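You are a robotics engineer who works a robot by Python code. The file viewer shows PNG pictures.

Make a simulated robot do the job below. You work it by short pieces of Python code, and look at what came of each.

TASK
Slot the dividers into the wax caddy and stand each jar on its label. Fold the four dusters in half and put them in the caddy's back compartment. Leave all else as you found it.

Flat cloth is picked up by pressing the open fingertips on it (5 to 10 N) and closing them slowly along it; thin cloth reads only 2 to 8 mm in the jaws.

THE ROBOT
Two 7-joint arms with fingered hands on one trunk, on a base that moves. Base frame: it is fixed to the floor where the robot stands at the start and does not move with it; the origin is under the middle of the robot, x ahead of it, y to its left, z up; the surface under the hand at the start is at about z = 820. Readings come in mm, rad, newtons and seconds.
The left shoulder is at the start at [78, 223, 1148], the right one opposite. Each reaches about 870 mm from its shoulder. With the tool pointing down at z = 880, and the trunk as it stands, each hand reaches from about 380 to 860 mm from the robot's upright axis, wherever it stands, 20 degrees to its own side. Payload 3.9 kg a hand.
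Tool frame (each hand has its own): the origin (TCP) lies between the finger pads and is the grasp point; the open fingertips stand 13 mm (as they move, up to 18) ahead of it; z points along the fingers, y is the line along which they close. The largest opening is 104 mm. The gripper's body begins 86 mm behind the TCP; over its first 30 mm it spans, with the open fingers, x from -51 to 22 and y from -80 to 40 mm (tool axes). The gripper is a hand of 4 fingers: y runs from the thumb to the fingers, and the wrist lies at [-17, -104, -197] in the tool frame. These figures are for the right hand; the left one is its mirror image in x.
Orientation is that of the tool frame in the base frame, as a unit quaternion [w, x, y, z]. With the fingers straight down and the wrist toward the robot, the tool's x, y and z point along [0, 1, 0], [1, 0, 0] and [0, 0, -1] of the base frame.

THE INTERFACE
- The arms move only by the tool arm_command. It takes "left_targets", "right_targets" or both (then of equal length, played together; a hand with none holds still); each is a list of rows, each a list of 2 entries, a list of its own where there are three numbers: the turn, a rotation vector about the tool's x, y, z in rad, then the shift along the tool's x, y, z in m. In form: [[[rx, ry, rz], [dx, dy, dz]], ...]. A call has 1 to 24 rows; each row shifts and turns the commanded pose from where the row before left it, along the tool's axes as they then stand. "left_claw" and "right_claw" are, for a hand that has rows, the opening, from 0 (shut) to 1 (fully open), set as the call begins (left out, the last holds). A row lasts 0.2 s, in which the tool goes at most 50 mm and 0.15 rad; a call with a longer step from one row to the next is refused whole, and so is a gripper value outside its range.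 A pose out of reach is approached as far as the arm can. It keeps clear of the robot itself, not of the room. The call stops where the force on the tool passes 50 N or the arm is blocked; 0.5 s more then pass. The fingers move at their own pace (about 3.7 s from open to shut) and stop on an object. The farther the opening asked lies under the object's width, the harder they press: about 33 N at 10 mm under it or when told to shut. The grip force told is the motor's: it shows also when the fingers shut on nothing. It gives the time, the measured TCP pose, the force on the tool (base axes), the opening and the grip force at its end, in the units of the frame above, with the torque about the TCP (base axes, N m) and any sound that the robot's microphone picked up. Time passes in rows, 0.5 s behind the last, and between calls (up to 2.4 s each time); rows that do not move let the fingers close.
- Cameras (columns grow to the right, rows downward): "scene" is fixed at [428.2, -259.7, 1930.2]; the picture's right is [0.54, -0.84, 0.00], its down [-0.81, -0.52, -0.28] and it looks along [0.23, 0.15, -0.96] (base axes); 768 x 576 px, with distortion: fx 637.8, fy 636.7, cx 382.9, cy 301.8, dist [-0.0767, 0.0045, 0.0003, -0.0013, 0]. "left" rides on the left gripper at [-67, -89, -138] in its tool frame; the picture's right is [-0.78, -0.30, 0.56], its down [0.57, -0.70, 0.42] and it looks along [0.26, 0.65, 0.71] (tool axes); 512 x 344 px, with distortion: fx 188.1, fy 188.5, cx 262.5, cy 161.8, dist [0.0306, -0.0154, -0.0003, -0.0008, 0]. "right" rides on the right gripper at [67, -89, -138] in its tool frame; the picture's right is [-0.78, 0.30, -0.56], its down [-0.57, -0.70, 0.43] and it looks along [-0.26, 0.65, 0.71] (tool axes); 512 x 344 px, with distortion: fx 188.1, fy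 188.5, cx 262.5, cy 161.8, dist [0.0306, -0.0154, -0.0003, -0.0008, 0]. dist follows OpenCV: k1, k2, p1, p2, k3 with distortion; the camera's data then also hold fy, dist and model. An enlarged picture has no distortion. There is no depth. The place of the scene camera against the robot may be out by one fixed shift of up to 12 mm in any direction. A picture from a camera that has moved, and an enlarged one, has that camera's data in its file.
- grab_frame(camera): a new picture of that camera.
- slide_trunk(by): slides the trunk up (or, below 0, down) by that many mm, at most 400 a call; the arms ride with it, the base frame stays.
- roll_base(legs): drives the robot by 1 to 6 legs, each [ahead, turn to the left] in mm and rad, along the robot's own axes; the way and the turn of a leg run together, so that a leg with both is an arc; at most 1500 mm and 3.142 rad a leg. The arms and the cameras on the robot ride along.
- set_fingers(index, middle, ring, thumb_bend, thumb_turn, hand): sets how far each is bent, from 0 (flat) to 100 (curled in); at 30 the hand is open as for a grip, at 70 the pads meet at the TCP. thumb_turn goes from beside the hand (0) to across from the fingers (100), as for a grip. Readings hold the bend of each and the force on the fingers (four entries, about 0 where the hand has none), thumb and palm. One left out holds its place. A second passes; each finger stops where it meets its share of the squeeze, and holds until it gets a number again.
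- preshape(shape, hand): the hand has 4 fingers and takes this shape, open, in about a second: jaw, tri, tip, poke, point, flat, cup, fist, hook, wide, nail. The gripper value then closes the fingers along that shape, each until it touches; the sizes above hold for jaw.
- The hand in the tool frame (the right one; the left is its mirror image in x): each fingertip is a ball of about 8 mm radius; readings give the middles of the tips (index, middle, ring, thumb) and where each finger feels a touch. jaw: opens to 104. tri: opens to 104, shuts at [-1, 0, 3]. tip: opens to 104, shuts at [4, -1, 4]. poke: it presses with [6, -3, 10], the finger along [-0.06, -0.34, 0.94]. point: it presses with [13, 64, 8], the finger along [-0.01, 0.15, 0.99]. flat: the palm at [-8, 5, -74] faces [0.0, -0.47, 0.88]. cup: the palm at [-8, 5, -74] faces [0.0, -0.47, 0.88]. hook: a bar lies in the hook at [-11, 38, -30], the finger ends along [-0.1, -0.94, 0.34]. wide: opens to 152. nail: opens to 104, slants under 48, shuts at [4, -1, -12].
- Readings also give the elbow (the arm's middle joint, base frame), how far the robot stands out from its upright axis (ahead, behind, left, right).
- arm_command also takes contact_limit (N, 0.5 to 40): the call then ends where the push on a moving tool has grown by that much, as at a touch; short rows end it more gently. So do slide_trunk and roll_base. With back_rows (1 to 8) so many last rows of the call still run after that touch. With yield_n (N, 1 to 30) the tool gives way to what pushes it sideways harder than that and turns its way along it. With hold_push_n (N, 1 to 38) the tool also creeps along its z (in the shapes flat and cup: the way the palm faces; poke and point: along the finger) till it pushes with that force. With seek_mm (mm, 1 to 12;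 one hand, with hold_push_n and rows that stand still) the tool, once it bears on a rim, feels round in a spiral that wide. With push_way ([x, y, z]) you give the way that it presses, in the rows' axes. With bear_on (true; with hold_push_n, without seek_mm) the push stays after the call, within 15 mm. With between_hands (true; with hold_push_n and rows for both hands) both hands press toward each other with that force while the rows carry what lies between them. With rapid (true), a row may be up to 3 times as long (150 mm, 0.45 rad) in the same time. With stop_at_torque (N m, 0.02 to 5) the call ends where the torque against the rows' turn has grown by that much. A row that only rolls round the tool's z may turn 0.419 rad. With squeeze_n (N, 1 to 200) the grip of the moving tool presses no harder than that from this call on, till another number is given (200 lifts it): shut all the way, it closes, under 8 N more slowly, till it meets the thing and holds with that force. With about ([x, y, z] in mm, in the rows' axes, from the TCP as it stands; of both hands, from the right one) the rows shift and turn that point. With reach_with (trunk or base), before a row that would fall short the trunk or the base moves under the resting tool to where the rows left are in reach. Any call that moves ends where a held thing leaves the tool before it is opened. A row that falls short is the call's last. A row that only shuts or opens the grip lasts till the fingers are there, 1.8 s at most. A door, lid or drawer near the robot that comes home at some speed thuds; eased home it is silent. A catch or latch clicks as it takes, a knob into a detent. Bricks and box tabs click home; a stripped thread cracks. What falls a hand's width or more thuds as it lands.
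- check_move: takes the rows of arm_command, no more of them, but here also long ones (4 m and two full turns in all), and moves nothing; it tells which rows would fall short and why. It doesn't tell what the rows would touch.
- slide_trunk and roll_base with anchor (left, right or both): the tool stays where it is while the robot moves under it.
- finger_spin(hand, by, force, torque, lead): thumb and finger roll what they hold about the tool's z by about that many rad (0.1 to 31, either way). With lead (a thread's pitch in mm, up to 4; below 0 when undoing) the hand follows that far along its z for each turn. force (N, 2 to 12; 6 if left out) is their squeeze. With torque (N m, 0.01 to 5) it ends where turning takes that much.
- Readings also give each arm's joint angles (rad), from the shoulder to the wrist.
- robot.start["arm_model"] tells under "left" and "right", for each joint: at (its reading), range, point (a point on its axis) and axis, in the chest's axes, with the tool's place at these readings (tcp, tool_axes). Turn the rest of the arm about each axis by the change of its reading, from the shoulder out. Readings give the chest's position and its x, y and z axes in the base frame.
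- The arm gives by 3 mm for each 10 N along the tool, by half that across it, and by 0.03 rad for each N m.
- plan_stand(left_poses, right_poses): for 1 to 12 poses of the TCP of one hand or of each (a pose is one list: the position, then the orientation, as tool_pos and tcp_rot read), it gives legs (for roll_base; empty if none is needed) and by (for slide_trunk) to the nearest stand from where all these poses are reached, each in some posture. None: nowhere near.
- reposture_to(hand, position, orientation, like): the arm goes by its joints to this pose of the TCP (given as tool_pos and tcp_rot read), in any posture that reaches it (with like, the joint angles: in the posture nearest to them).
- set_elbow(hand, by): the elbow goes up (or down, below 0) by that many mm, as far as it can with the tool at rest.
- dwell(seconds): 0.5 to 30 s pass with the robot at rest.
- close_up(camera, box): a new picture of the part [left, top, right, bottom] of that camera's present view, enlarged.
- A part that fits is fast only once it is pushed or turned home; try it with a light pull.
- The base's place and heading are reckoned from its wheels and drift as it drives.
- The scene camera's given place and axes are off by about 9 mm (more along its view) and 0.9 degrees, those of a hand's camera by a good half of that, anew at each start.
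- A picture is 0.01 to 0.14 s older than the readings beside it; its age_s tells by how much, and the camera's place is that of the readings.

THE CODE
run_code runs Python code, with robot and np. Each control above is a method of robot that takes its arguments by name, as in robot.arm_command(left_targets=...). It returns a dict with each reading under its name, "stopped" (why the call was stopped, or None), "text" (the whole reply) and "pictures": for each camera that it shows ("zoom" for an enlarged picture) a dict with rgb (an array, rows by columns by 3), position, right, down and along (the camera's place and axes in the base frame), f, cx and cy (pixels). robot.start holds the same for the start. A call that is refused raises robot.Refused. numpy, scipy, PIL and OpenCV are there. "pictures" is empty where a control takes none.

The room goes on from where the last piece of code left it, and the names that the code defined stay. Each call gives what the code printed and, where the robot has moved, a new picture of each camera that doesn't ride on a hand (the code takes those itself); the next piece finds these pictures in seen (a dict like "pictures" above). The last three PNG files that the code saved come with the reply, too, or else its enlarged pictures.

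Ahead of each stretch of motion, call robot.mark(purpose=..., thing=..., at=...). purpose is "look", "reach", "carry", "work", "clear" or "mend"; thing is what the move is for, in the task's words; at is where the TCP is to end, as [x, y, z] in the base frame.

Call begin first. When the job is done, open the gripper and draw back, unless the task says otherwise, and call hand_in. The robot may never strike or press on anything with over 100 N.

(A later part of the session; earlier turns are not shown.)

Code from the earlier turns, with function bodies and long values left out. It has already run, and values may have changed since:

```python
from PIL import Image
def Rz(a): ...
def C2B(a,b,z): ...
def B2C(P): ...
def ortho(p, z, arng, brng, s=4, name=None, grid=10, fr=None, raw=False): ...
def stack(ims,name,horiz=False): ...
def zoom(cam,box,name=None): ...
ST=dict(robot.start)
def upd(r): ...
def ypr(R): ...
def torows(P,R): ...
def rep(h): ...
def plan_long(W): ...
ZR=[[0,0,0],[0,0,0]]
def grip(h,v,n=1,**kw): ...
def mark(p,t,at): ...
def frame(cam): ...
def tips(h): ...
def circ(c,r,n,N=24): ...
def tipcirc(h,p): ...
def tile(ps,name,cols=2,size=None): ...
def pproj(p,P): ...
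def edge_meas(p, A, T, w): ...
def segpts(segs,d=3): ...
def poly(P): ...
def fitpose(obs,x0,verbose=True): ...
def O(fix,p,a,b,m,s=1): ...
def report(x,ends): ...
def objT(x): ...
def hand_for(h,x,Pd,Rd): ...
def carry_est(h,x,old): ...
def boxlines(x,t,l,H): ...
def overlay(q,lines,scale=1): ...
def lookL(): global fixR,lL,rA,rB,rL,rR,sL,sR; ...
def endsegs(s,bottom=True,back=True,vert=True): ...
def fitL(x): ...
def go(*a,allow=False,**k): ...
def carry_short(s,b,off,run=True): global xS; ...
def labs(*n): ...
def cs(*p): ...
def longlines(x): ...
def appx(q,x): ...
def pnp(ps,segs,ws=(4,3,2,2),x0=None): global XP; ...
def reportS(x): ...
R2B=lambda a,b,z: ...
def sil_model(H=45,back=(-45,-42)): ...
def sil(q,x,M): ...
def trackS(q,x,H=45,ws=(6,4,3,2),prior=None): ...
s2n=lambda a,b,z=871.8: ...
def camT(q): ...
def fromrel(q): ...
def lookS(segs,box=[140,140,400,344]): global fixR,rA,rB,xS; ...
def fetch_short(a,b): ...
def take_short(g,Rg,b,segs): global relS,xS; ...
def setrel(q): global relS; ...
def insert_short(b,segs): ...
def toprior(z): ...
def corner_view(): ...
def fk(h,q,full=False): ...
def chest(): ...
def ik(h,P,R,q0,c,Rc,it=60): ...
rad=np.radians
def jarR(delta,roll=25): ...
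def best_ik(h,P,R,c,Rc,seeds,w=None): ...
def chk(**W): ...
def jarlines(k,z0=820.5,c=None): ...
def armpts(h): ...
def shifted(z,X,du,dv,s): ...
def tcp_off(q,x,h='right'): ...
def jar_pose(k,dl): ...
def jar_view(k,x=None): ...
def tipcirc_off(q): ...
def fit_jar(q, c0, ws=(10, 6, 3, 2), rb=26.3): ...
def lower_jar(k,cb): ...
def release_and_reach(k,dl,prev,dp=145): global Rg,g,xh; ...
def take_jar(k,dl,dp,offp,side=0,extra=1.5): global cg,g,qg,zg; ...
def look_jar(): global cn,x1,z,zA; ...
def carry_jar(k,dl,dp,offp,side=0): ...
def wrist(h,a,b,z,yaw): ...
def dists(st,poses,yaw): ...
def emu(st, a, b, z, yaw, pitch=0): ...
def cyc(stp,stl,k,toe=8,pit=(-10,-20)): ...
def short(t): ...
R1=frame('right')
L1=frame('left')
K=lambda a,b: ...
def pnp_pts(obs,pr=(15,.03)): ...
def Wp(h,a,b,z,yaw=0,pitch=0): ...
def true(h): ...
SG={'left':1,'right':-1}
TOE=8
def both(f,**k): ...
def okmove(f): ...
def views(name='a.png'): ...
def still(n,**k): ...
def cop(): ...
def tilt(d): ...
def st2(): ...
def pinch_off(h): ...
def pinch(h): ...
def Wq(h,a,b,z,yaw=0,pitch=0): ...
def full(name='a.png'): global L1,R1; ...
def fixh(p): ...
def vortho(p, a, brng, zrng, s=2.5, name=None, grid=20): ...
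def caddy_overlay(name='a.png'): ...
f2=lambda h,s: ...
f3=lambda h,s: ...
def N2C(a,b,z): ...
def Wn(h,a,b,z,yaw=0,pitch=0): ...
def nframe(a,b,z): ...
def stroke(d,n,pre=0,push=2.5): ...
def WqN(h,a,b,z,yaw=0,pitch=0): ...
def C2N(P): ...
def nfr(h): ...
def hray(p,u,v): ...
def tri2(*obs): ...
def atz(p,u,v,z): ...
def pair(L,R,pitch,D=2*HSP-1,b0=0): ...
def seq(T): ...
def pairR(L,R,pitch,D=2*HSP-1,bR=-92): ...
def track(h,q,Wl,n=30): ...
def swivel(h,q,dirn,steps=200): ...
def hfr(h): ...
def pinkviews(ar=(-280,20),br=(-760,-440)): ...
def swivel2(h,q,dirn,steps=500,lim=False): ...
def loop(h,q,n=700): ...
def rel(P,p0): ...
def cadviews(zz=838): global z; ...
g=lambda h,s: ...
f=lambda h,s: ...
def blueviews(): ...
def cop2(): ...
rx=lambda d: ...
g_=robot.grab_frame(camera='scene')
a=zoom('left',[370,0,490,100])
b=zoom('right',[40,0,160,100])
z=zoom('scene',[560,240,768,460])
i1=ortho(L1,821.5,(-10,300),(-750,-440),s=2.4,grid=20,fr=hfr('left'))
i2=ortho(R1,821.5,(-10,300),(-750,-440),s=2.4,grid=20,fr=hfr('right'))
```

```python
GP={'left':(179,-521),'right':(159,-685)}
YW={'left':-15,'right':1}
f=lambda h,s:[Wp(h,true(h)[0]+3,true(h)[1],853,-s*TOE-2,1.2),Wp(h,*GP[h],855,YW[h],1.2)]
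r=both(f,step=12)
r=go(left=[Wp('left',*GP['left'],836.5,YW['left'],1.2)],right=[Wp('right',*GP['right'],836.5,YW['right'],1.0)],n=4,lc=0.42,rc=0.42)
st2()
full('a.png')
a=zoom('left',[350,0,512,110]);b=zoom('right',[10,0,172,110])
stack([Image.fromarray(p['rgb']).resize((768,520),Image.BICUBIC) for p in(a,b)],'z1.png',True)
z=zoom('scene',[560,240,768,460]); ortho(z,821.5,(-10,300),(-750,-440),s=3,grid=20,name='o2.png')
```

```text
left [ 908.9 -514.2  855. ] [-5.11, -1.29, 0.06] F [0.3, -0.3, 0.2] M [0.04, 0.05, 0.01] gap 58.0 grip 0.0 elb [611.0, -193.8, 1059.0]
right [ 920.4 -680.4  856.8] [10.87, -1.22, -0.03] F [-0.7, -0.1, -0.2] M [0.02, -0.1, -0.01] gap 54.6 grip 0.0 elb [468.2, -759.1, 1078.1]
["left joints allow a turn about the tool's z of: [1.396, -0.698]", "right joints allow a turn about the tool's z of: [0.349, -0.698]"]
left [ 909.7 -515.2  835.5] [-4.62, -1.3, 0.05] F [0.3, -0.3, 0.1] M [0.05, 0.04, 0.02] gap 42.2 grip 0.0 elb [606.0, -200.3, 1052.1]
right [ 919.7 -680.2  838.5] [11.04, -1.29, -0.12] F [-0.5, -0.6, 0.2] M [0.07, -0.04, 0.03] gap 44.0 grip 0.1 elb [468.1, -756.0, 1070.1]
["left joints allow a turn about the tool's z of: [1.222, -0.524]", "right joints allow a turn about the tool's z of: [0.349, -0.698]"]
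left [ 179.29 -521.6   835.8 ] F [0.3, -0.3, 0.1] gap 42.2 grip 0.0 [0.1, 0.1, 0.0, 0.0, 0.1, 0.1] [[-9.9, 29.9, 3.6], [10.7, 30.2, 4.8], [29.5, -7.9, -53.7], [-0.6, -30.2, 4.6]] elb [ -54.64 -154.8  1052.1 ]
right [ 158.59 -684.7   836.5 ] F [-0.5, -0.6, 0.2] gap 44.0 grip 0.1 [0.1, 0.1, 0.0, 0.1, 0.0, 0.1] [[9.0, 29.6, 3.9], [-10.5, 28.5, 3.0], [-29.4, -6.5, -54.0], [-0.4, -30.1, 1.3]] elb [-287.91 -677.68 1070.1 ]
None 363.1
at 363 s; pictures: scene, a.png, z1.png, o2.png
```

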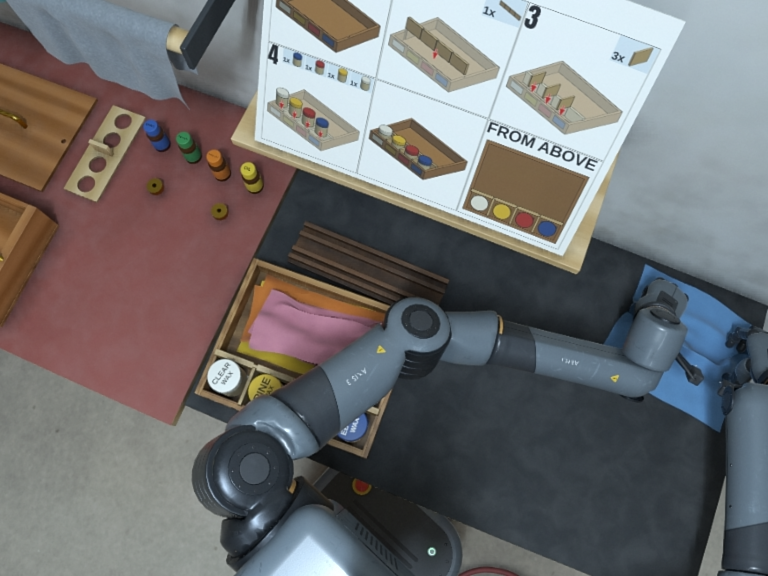

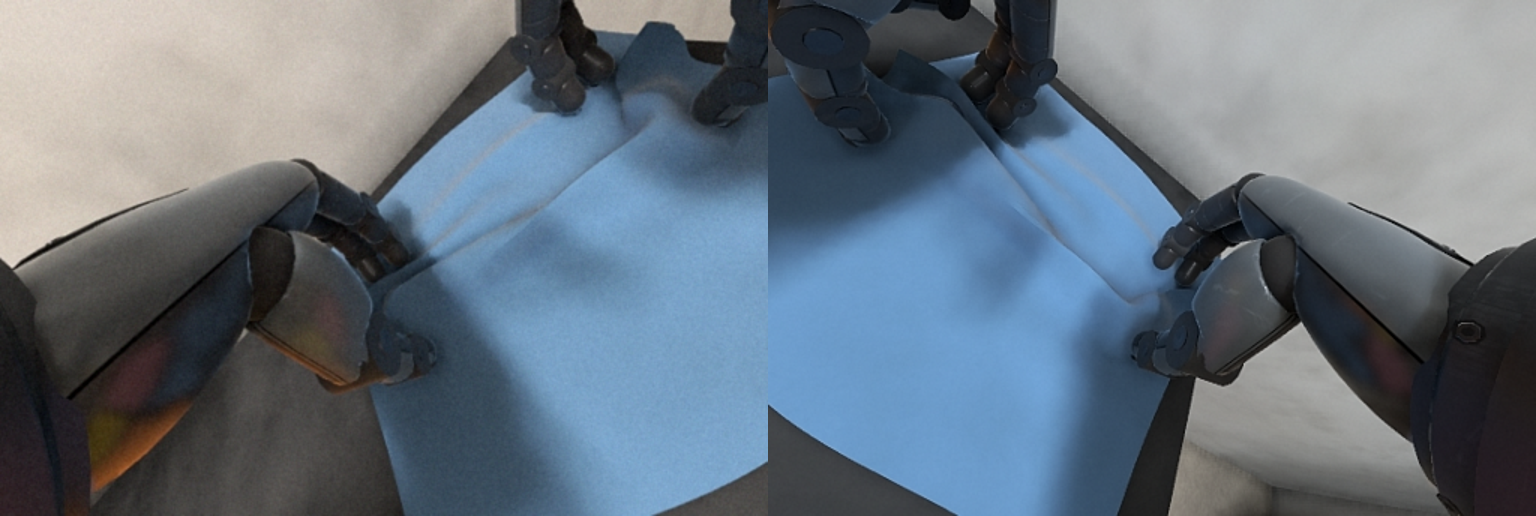

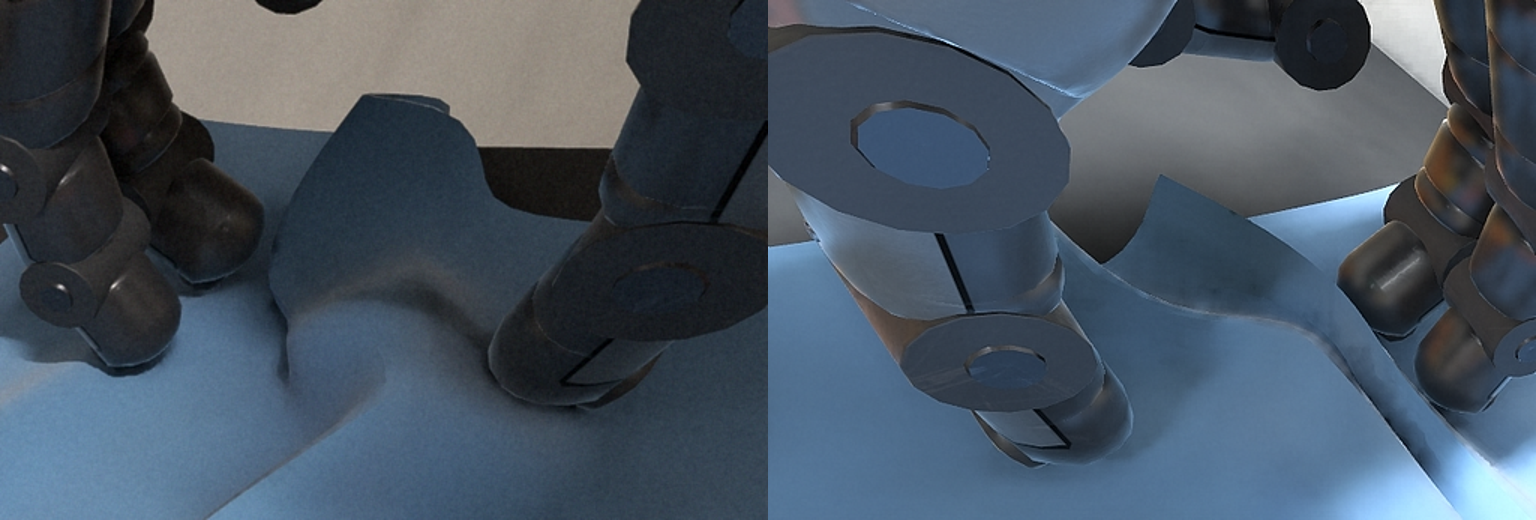

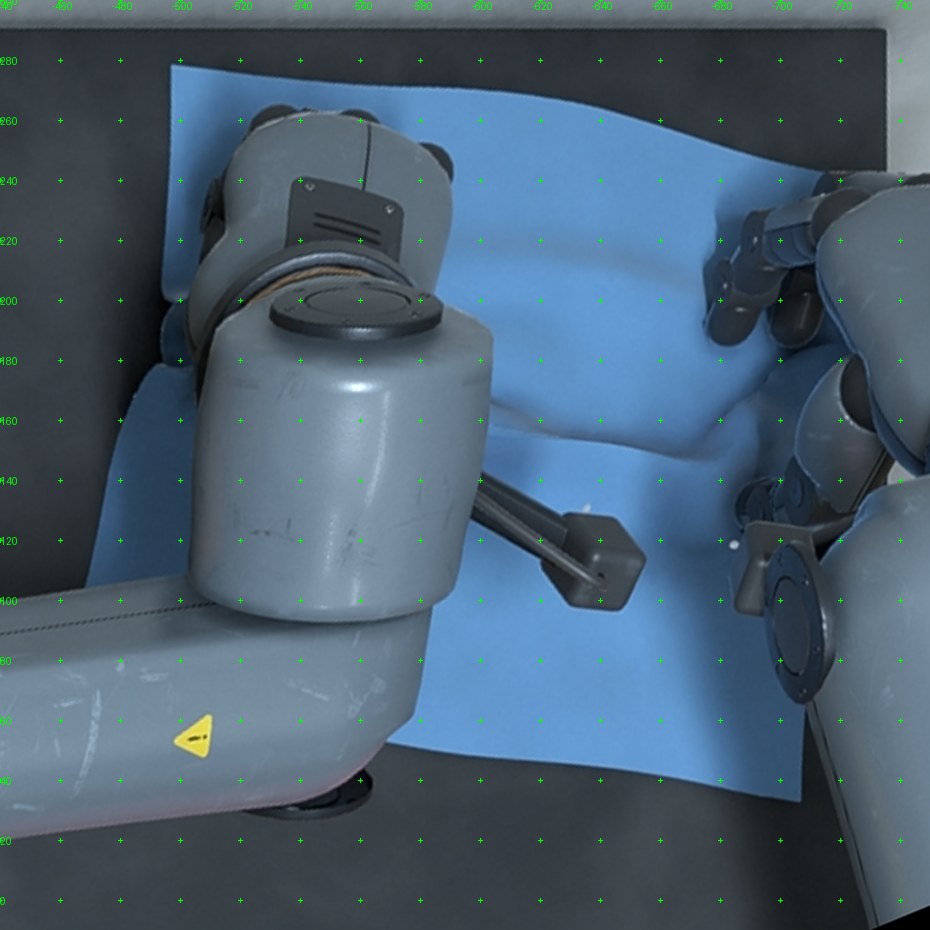

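```python
mark('work','blue duster',C2B(169,-603,835))
r=upd(robot.arm_command(left_targets=[[[0,0,0],[0,0,0.0012]]]+[ZR]*5,right_targets=[[[0,0,0],[0,0,0.0015]]]+[ZR]*5,left_claw=0,right_claw=0,squeeze_n=25))
st2()
for h in SG: print(h,pinch(h))
blueviews()
a=zoom('left',[350,0,512,110]);b=zoom('right',[10,0,172,110])
stack([Image.fromarray(p['rgb']).resize((768,520),Image.BICUBIC) for p in(a,b)],'z1.png',True)
```

```text
left [ 179.44 -521.93  835.8 ] F [1.2, -0.6, 2.3] gap 0.0 grip 0.0 [0.0, 0.1, 0.0, 0.1, 0.0, 0.1] [[-8.3, 10.6, 5.3], [10.5, 7.3, 4.2], [29.5, -7.9, -53.7], [0.2, -9.1, 4.2]] elb [ -54.86 -155.47 1052.1 ]
right [ 158.98 -684.77  835.3 ] F [-0.5, -0.1, -0.1] gap 12.1 grip 0.1 [0.0, 0.0, 0.0, 0.0, 0.0, 0.0] [[7.8, 9.7, 4.0], [-10.8, 12.3, 4.0], [-29.4, -6.5, -54.0], [-0.2, -16.3, 2.7]] elb [-287.71 -676.59 1069.1 ]
None 364.8
left [ 179.37 -521.91  835.8 ]
right [ 156.33 -684.81  835.24]
at 366 s; pictures: scene, a.png, o1.png, z1.png
```

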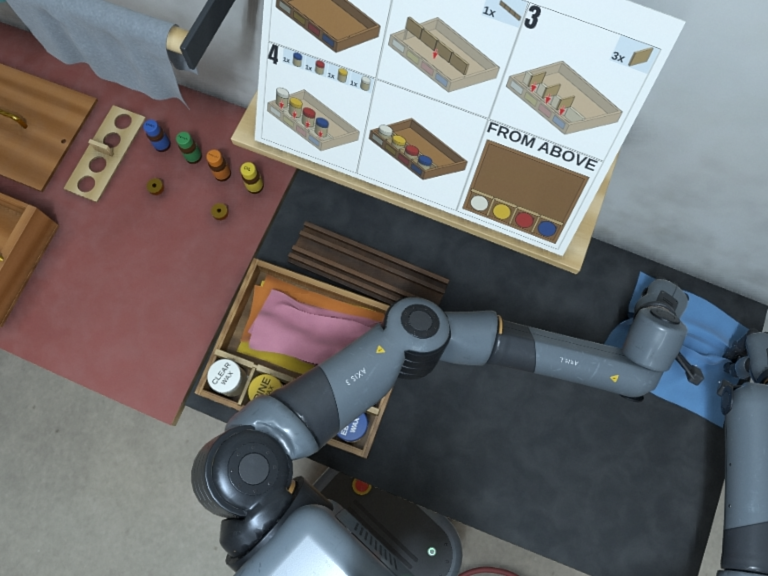

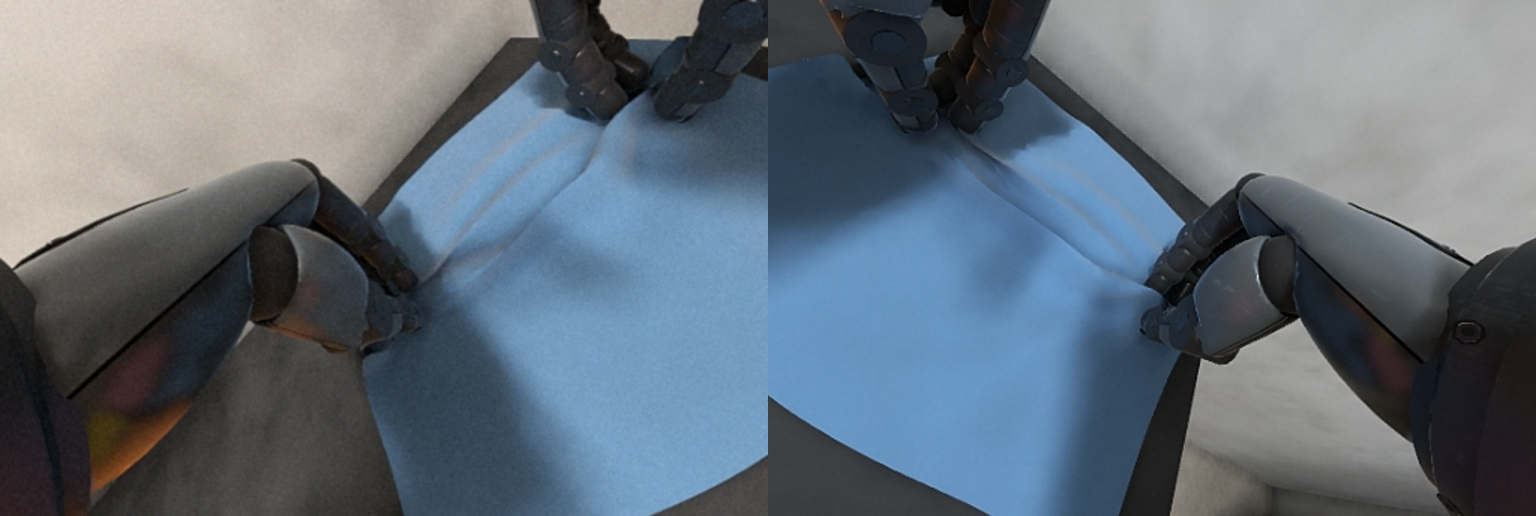

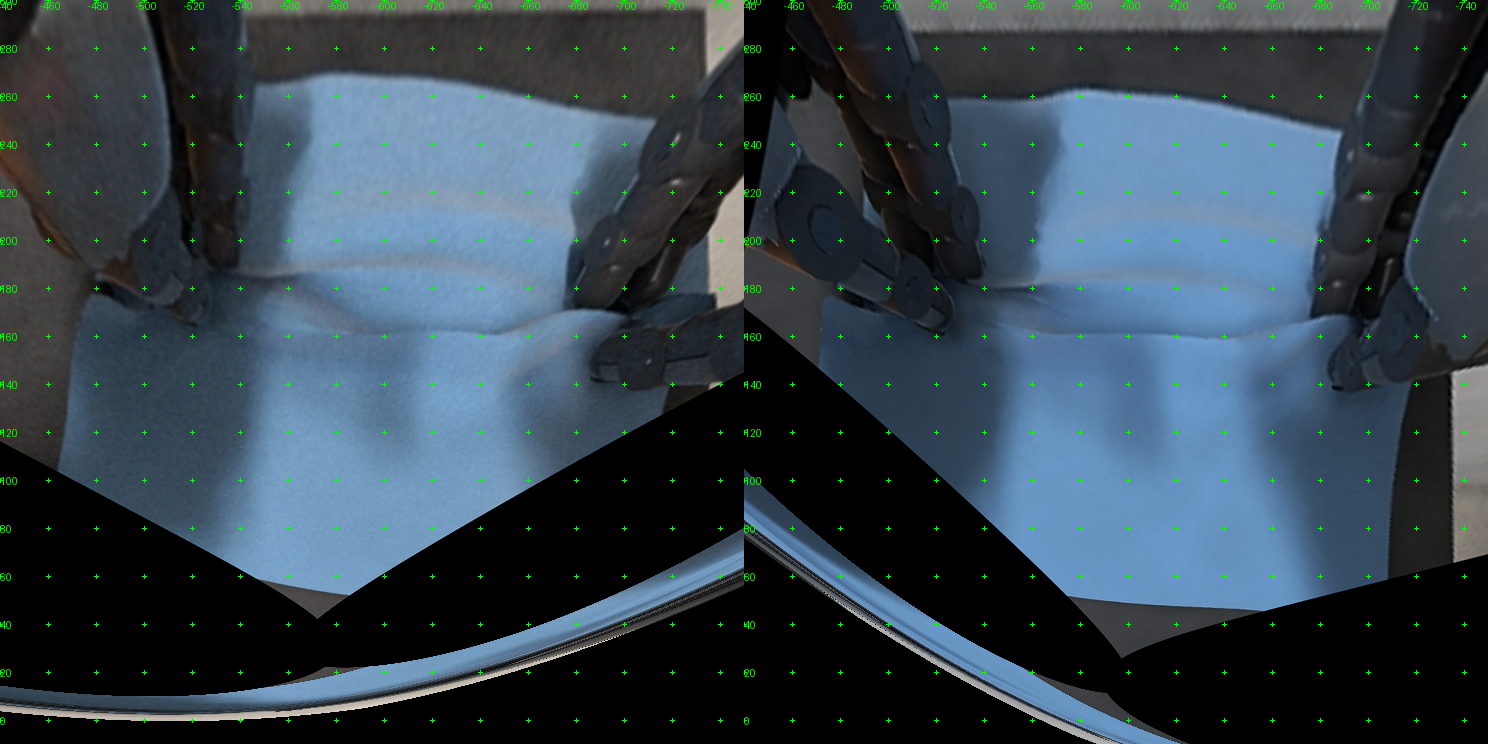

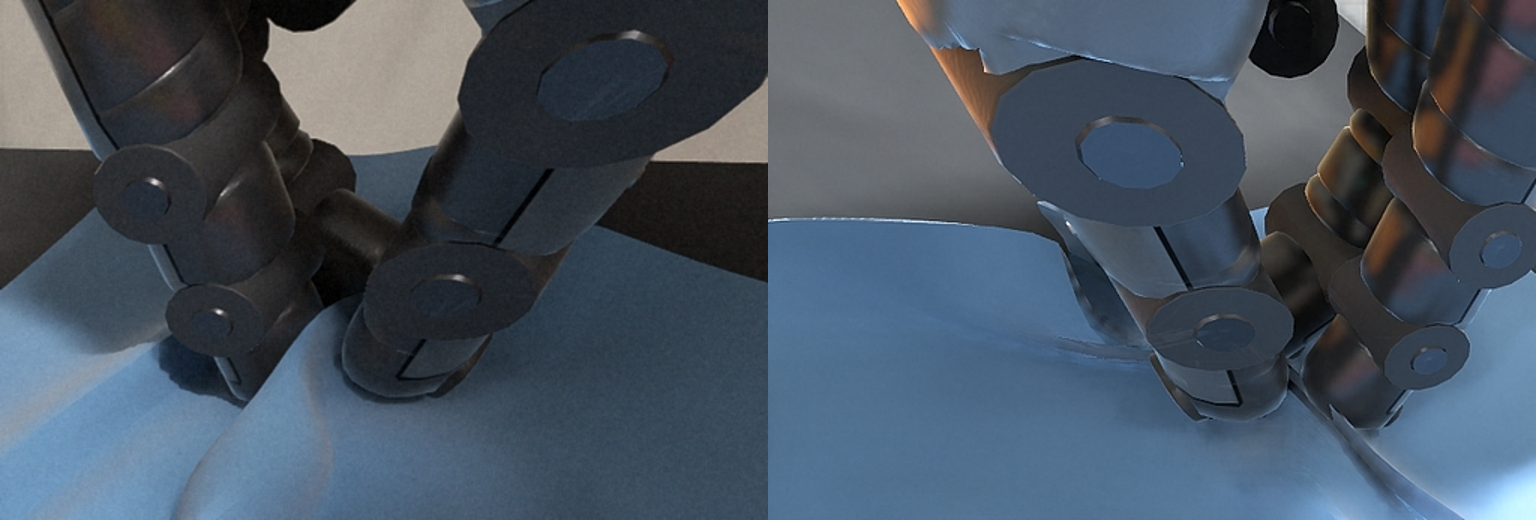

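```python
mark('carry','blue duster',C2B(160,-603,870))
r=still(1)
PP={h:pinch(h) for h in SG}; print(PP)
r=go(left=[Wq('left',PP['left'][0],PP['left'][1],850,-15,1),Wq('left',PP['left'][0]-8,PP['left'][1]+2,872,-14,0)],right=[Wq('right',PP['right'][0],PP['right'][1],850,1,1),Wq('right',PP['right'][0]-5,PP['right'][1]-2,872,2,0)],step=10)
st2()
for h in SG: print(h,pinch(h))
blueviews()
z=zoom('scene',[560,240,768,460]); ortho(z,821.5,(-10,300),(-750,-440),s=3,grid=20,name='z1.png')
```

```text
left [ 179.51 -521.54  837.6 ] F [2.0, -0.9, 4.8] gap 0.0 grip 25.3 [0.0, 0.1, 0.0, 0.1, 0.0, 0.0] [[-7.5, 8.3, 5.4], [11.2, 6.2, 5.2], [30.5, -5.0, -63.4], [1.0, -7.5, 4.0]]
right [ 158.89 -684.14  836.  ] F [0.0, 0.9, 1.4] gap 0.0 grip 24.3 [0.0, 0.0, 0.1, 0.1, 0.0, 0.1] [[7.5, 4.8, 5.4], [-11.0, 5.1, 5.0], [-29.8, -5.6, -63.7], [-0.4, -11.2, 4.0]]
[] None 366.8
{'left': array([ 179.39, -521.51,  837.6 ]), 'right': array([ 155.76, -684.19,  835.93])}
left [ 901.4 -514.5  869. ] [-3.97, 0.32, -0.01] F [0.3, -2.7, -0.5] M [0.03, -0.02, 0.03] gap 0.0 grip 25.0 elb [612.8, -192.9, 1066.0]
right [ 915.4 -682.8  873.3] [12.34, 0.2, 0.43] F [-0.8, 2.2, -0.1] M [0.08, -0.09, -0.01] gap 0.0 grip 24.9 elb [468.0, -762.0, 1085.0]
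["left joints allow a turn about the tool's z of: [1.396, -0.698]", "right joints allow a turn about the tool's z of: [0.349, -0.698]"]
left [ 171.25 -519.46  869.3 ] F [0.3, -2.7, -0.5] gap 0.0 grip 25.0 [0.0, 0.0, 0.0, 0.1, 0.0, 0.0] [[-7.8, 8.1, 4.5], [11.2, 6.2, 5.2], [30.5, -5.0, -63.4], [1.0, -7.5, 4.0]] elb [ -46.65 -148.7  1066.  ]
right [ 153.9 -686.5  871.3] F [-0.8, 2.2, -0.1] gap 0.0 grip 24.9 [0.1, 0.0, 0.0, 0.0, 0.0, 0.0] [[7.5, 4.8, 5.4], [-11.0, 5.1, 5.0], [-29.6, -4.8, -64.5], [-0.4, -11.2, 4.0]] elb [-289.06 -683.57 1085.  ]
None 368.3
left [ 171.08 -519.41  869.3 ]
right [ 150.77 -686.62  871.31]
at 368 s; pictures: scene, a.png, o1.png, z1.png
```

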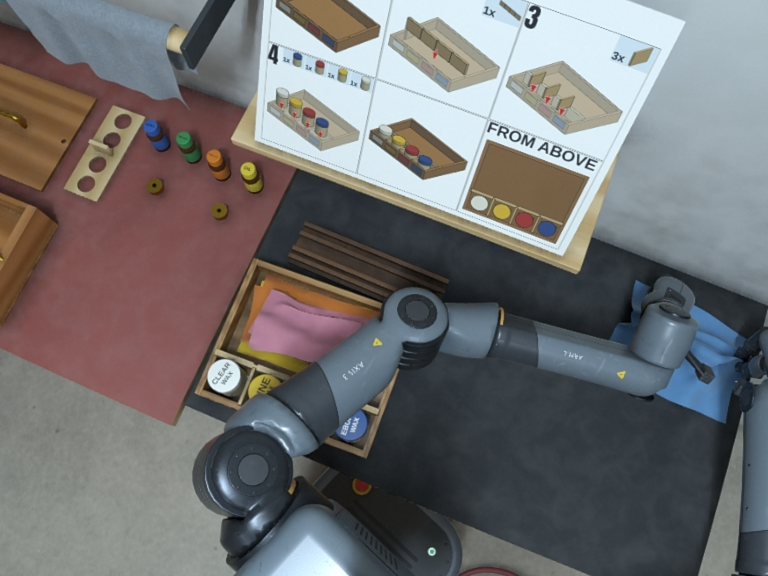

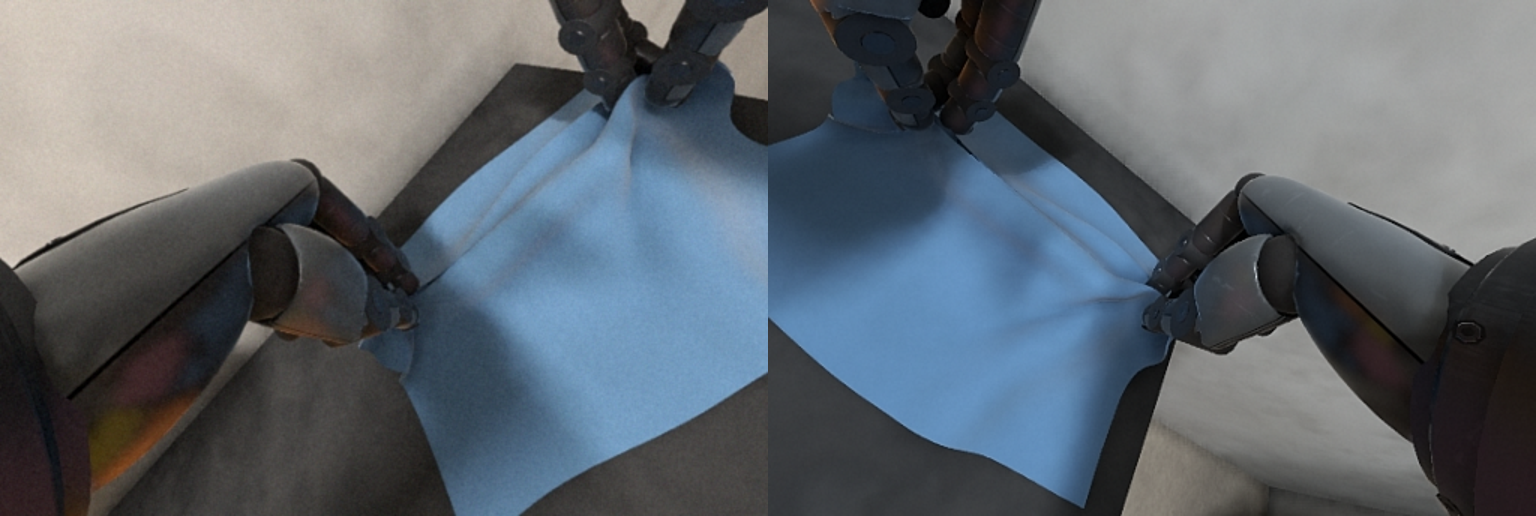

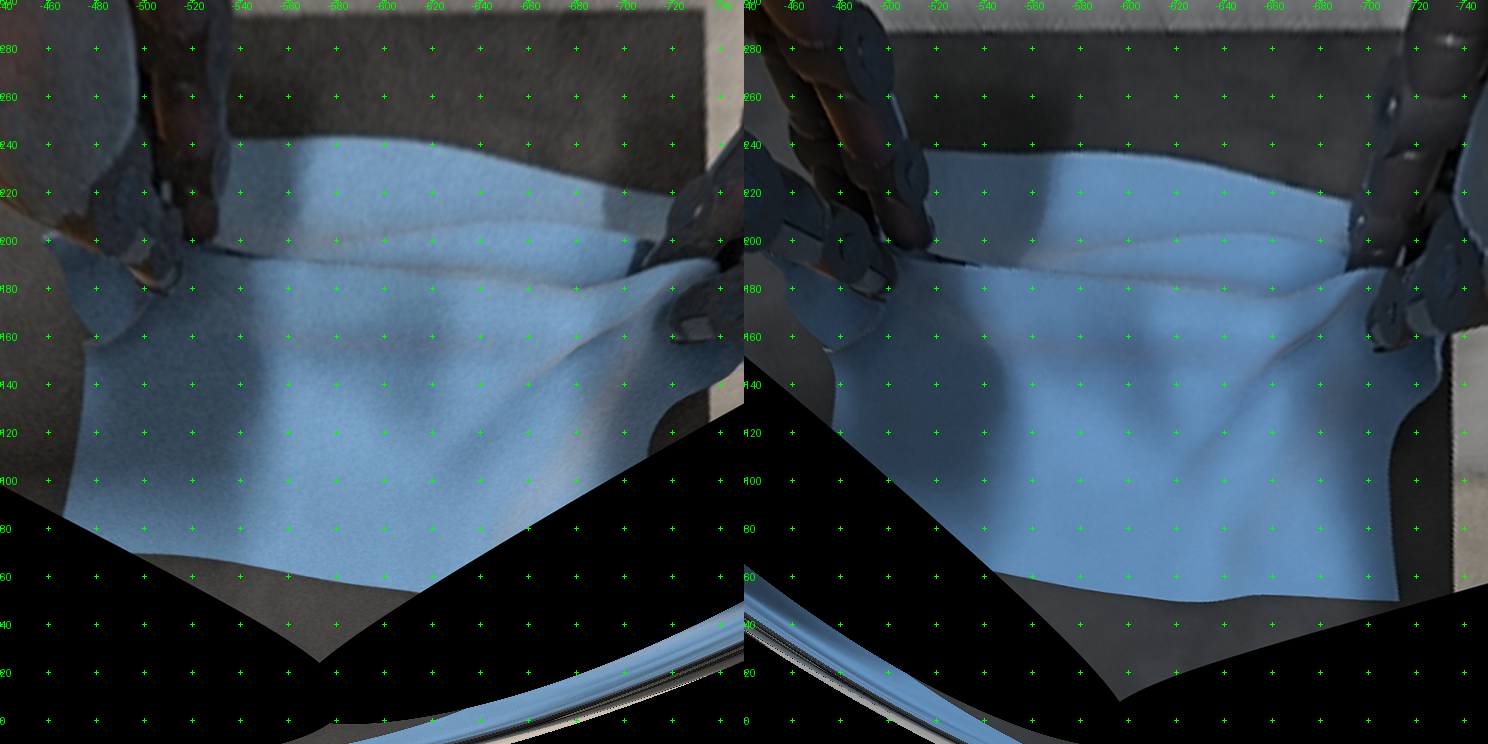

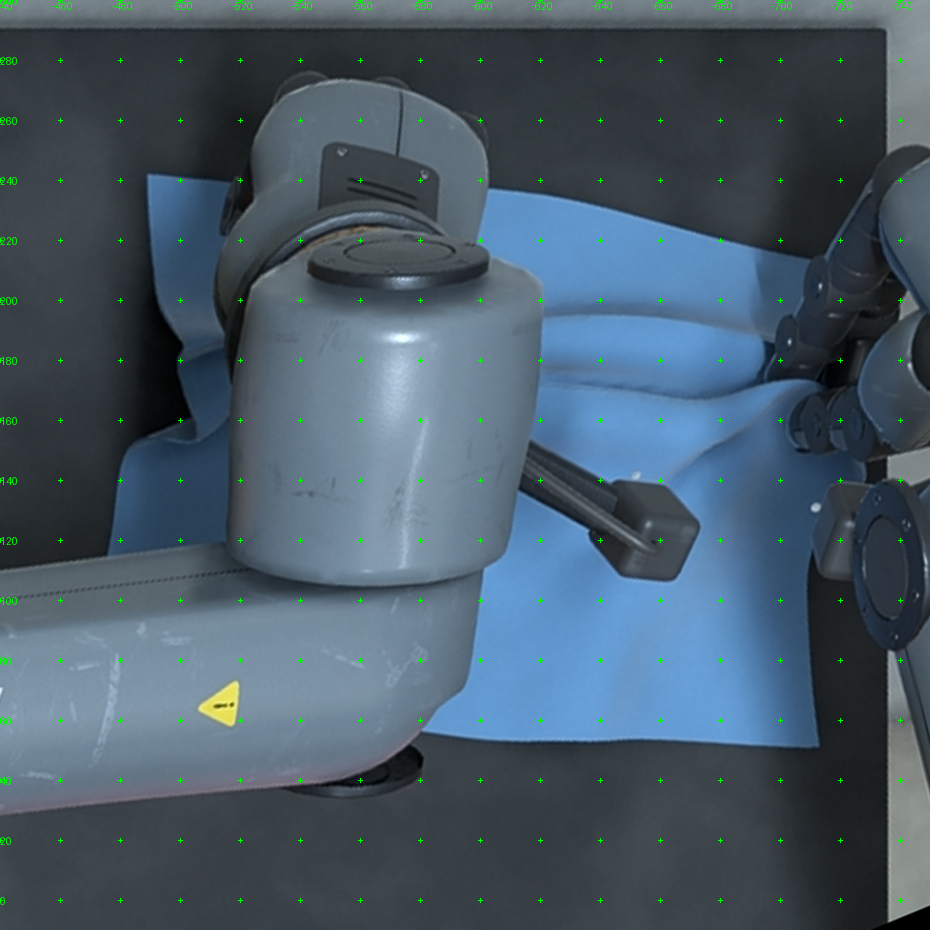

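```python
HSP=163.5/2
def line(a,b,z,yaw,pitch=0):
    u=np.array([-np.sin(rad(yaw)),np.cos(rad(yaw))])
    return {h:Wq(h,a+s*HSP*u[0],b+s*HSP*u[1],z,yaw-s*TOE,pitch) for h,s in SG.items()}
T=[line(158,-602,905,-7),line(135,-590,945,-7.5),line(70,-540,972,-9),line(30,-495,978,-10)]
okmove(seq(T))
for h in SG:
    for q,pts,ax in track(h,ST[h+'_joint angles'],[t[h] for t in T],30): print(h,np.round(q,2),np.round(pts[3]))
```

```text
7 rows: every row is in reach
left fingertips at the last pose, as now bent (base frame): [[765.0, -441.0, 972.0], [766.0, -423.0, 972.0], [758.0, -403.0, 1041.0], [751.0, -431.0, 973.0]]
right fingertips at the last pose, as now bent (base frame): [[767.0, -589.0, 974.0], [769.0, -607.0, 974.0], [762.0, -627.0, 1043.0], [752.0, -599.0, 975.0]]
left [ 1.27  0.28 -1.15  1.18  0.65 -1.33  1.26] [ -40. -146. 1079.]
left [ 1.28  0.35 -1.1   1.36  0.67 -1.45  1.28] [ -31. -127. 1087.]
left [ 1.18  0.52 -1.04  1.78  0.66 -1.65  1.36] [ -22.  -71. 1076.]
left [ 1.09  0.64 -1.    2.04  0.67 -1.74  1.4 ] [ -24.  -30. 1066.]
right [ 1.08  0.91 -0.97  1.33  1.2  -0.95  0.26] [-294. -690. 1098.]
right [ 1.07  1.02 -0.94  1.51  1.2  -1.02  0.36] [-316. -706. 1113.]
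right [ 0.98  1.21 -0.88  1.92  1.14 -1.1   0.62] [-369. -729. 1128.]
right [ 0.93  1.29 -0.86  2.15  1.07 -1.15  0.81] [-391. -735. 1134.]
at 368 s; pictures: scene
```

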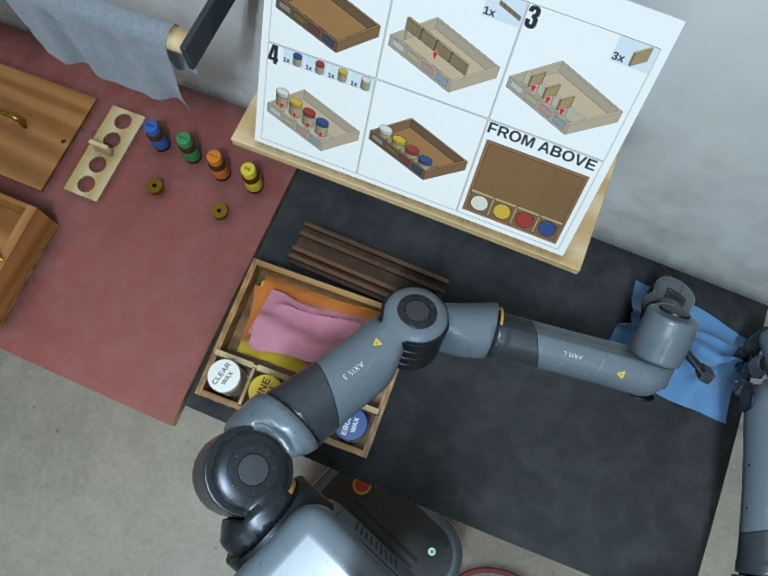

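```python
T=[line(150,-600,900,-7),line(115,-578,940,-7.5),line(62,-535,970,-9),line(25,-495,978,-10)]
mark('carry','blue duster',C2B(*N2C(-20,0,990)))
r=both(seq(T),step=24)
print(ST['right_joint angles'],ST['left_joint angles']); st2()
assert B2C(ST['left_elbow'])[0]<5 and ST['right_joint angles'][1]<1.5
r=upd(robot.roll_base(legs=[[-126,0.345]])); st2(); print(ST['robot x, y, heading'],B2C([*ST['robot x, y, heading'][:2],0]),ST['right_joint angles'],ST['left_joint angles'])
for h in SG: print(h,pinch(h))
full('a.png')
z=zoom('scene',[380,200,680,450],'z1.png')
```

```text
left [ 752.5 -434.5  977.3] [-7.87, 0.17, 0.15] F [0.2, -1.2, -0.1] M [0.05, 0.03, 0.03] gap 0.0 grip 24.6 elb [615.0, -72.1, 1065.8]
right [ 758.4 -598.1  978.9] [8.11, 0.01, -0.16] F [-0.4, 0.7, -0.1] M [0.04, -0.05, 0.01] gap 0.0 grip 24.9 elb [373.0, -832.0, 1135.1]
["left joints allow a turn about the tool's z of: [4.189, -0.873]", "right joints allow a turn about the tool's z of: [0.524, -3.491]"]
[0.925, 1.302, -0.859, 2.166, 1.072, -1.143, 0.817] [1.093, 0.637, -1.009, 2.054, 0.668, -1.751, 1.415]
left [  38.69 -414.57  977.6 ] F [0.2, -1.2, -0.1] gap 0.0 grip 24.6 [0.0, 0.0, 0.0, 0.0, 0.1, 0.0] [[-7.8, 8.1, 4.5], [11.2, 6.2, 5.2], [30.5, -5.0, -63.4], [1.0, -7.5, 4.0]] elb [ -23.28  -30.16 1065.8 ]
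right [  14.19 -575.57  976.9 ] F [-0.4, 0.7, -0.1] gap 0.0 grip 24.9 [0.1, 0.1, 0.1, 0.0, 0.0, 0.1] [[7.5, 4.8, 5.4], [-11.3, 4.0, 4.1], [-29.6, -4.8, -64.5], [-0.4, -11.2, 4.0]] elb [-394.87 -735.81 1135.1 ]
None 371.7
left [ -50.26 -216.69  977.1 ] F [0.3, -1.0, -0.3] gap 0.0 grip 25.5 [0.1, 0.0, 0.0, 0.1, 0.0, 0.0] [[-7.8, 8.1, 4.5], [11.2, 6.2, 5.2], [30.5, -5.0, -63.4], [1.0, -7.5, 4.0]] elb [-233.63  124.34 1066.  ]
right [ -20.84 -376.63  977.2 ] F [-0.8, 0.6, 0.1] gap 0.0 grip 25.2 [0.1, 0.0, 0.0, 0.0, 0.0, 0.0] [[7.5, 4.8, 5.4], [-11.3, 4.0, 4.1], [-29.6, -4.8, -64.5], [-0.4, -11.2, 4.0]] elb [-356.8 -665.3 1136.1]
None 373.9
[89.2, -329.4, 0.156] [-586.07 -191.21    0.  ] [0.925, 1.306, -0.857, 2.173, 1.066, -1.147, 0.82] [1.091, 0.637, -1.007, 2.061, 0.667, -1.752, 1.417]
left [ -50.44 -216.69  977.1 ]
right [ -24.1  -377.61  977.2 ]
at 375 s; pictures: scene, a.png, z1.png
```

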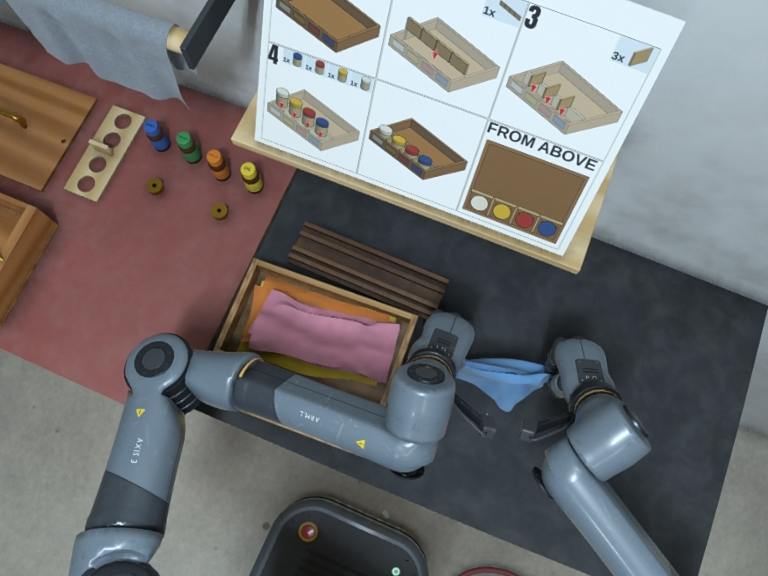

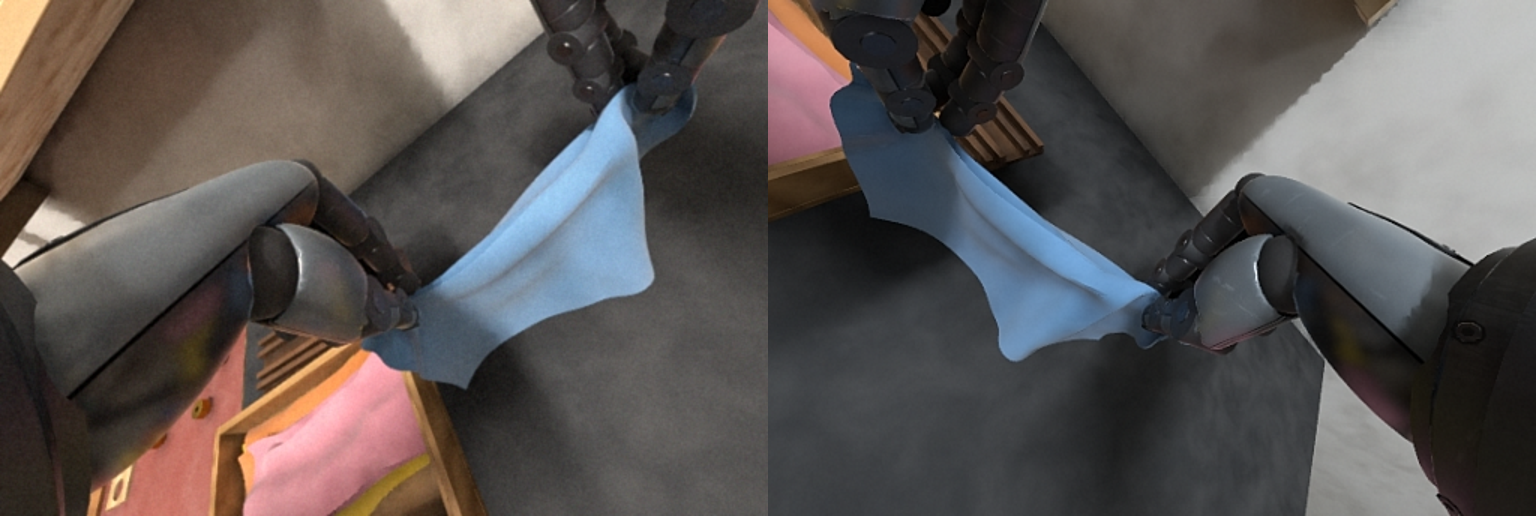

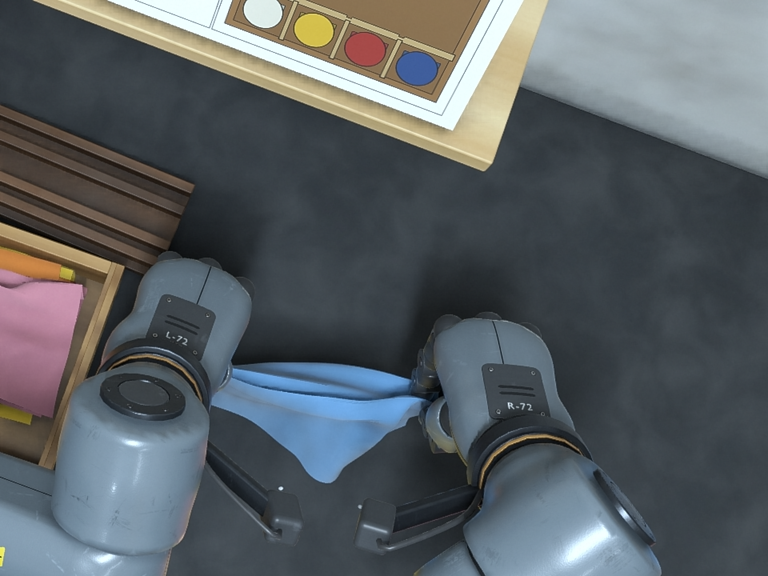

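```python
pl,pr=C2N(pinch('left')),C2N(pinch('right'))
u=(pl-pr)/np.linalg.norm(pl-pr);v=np.array([u[1],-u[0],0])
def rel2(P):
    d=P-(pl+pr)/2;return np.round([d@v,d@u,d[2]])
for nm,l,r_ in (('near-left corner',(467,388),(871,217)),('flare tip',(651,289),(1012,360)),('edge mid',(545,318),(965,258))):
    P,e=tri2((L1,l[0]/1.5,l[1]/1.5),(R1,(r_[0]-768)/1.5,r_[1]/1.5));print(nm,rel2(P),e)
for zz in (850,865,880): print(rel2(atz(R1,(1100-768)/1.5,339/1.5,zz)))
a=zoom('left',[230,30,490,280]);b=zoom('right',[20,20,280,270])
stack([Image.fromarray(p['rgb']).resize((768,738),Image.BICUBIC) for p in(a,b)],'a.png',True)
i1=ortho(L1,864.3,(-200,60),(-200,180),s=2.4,grid=20,fr=nfr('left'))
z=zoom('scene',[200,230,440,410]); i2=ortho(z,864.3,(-200,60),(-200,180),s=2.4,grid=20,fr=nframe)
stack([i1,i2],'o1.png',True)
ortho(z,840,(-200,20),(-170,170),s=3.5,grid=20,fr=nframe,name='o2.png')
```

```text
near-left corner [ -21.  115. -148.] [2.1, 2.1]
flare tip [ -50.  -43. -112.] [0.2, 0.2]
edge mid [-38.  22. -49.] [4.4, 4.4]
[   8.  -96. -127.]
[   2.  -92. -112.]
[ -3. -88. -97.]
at 376 s; pictures: a.png, o1.png, o2.png
```

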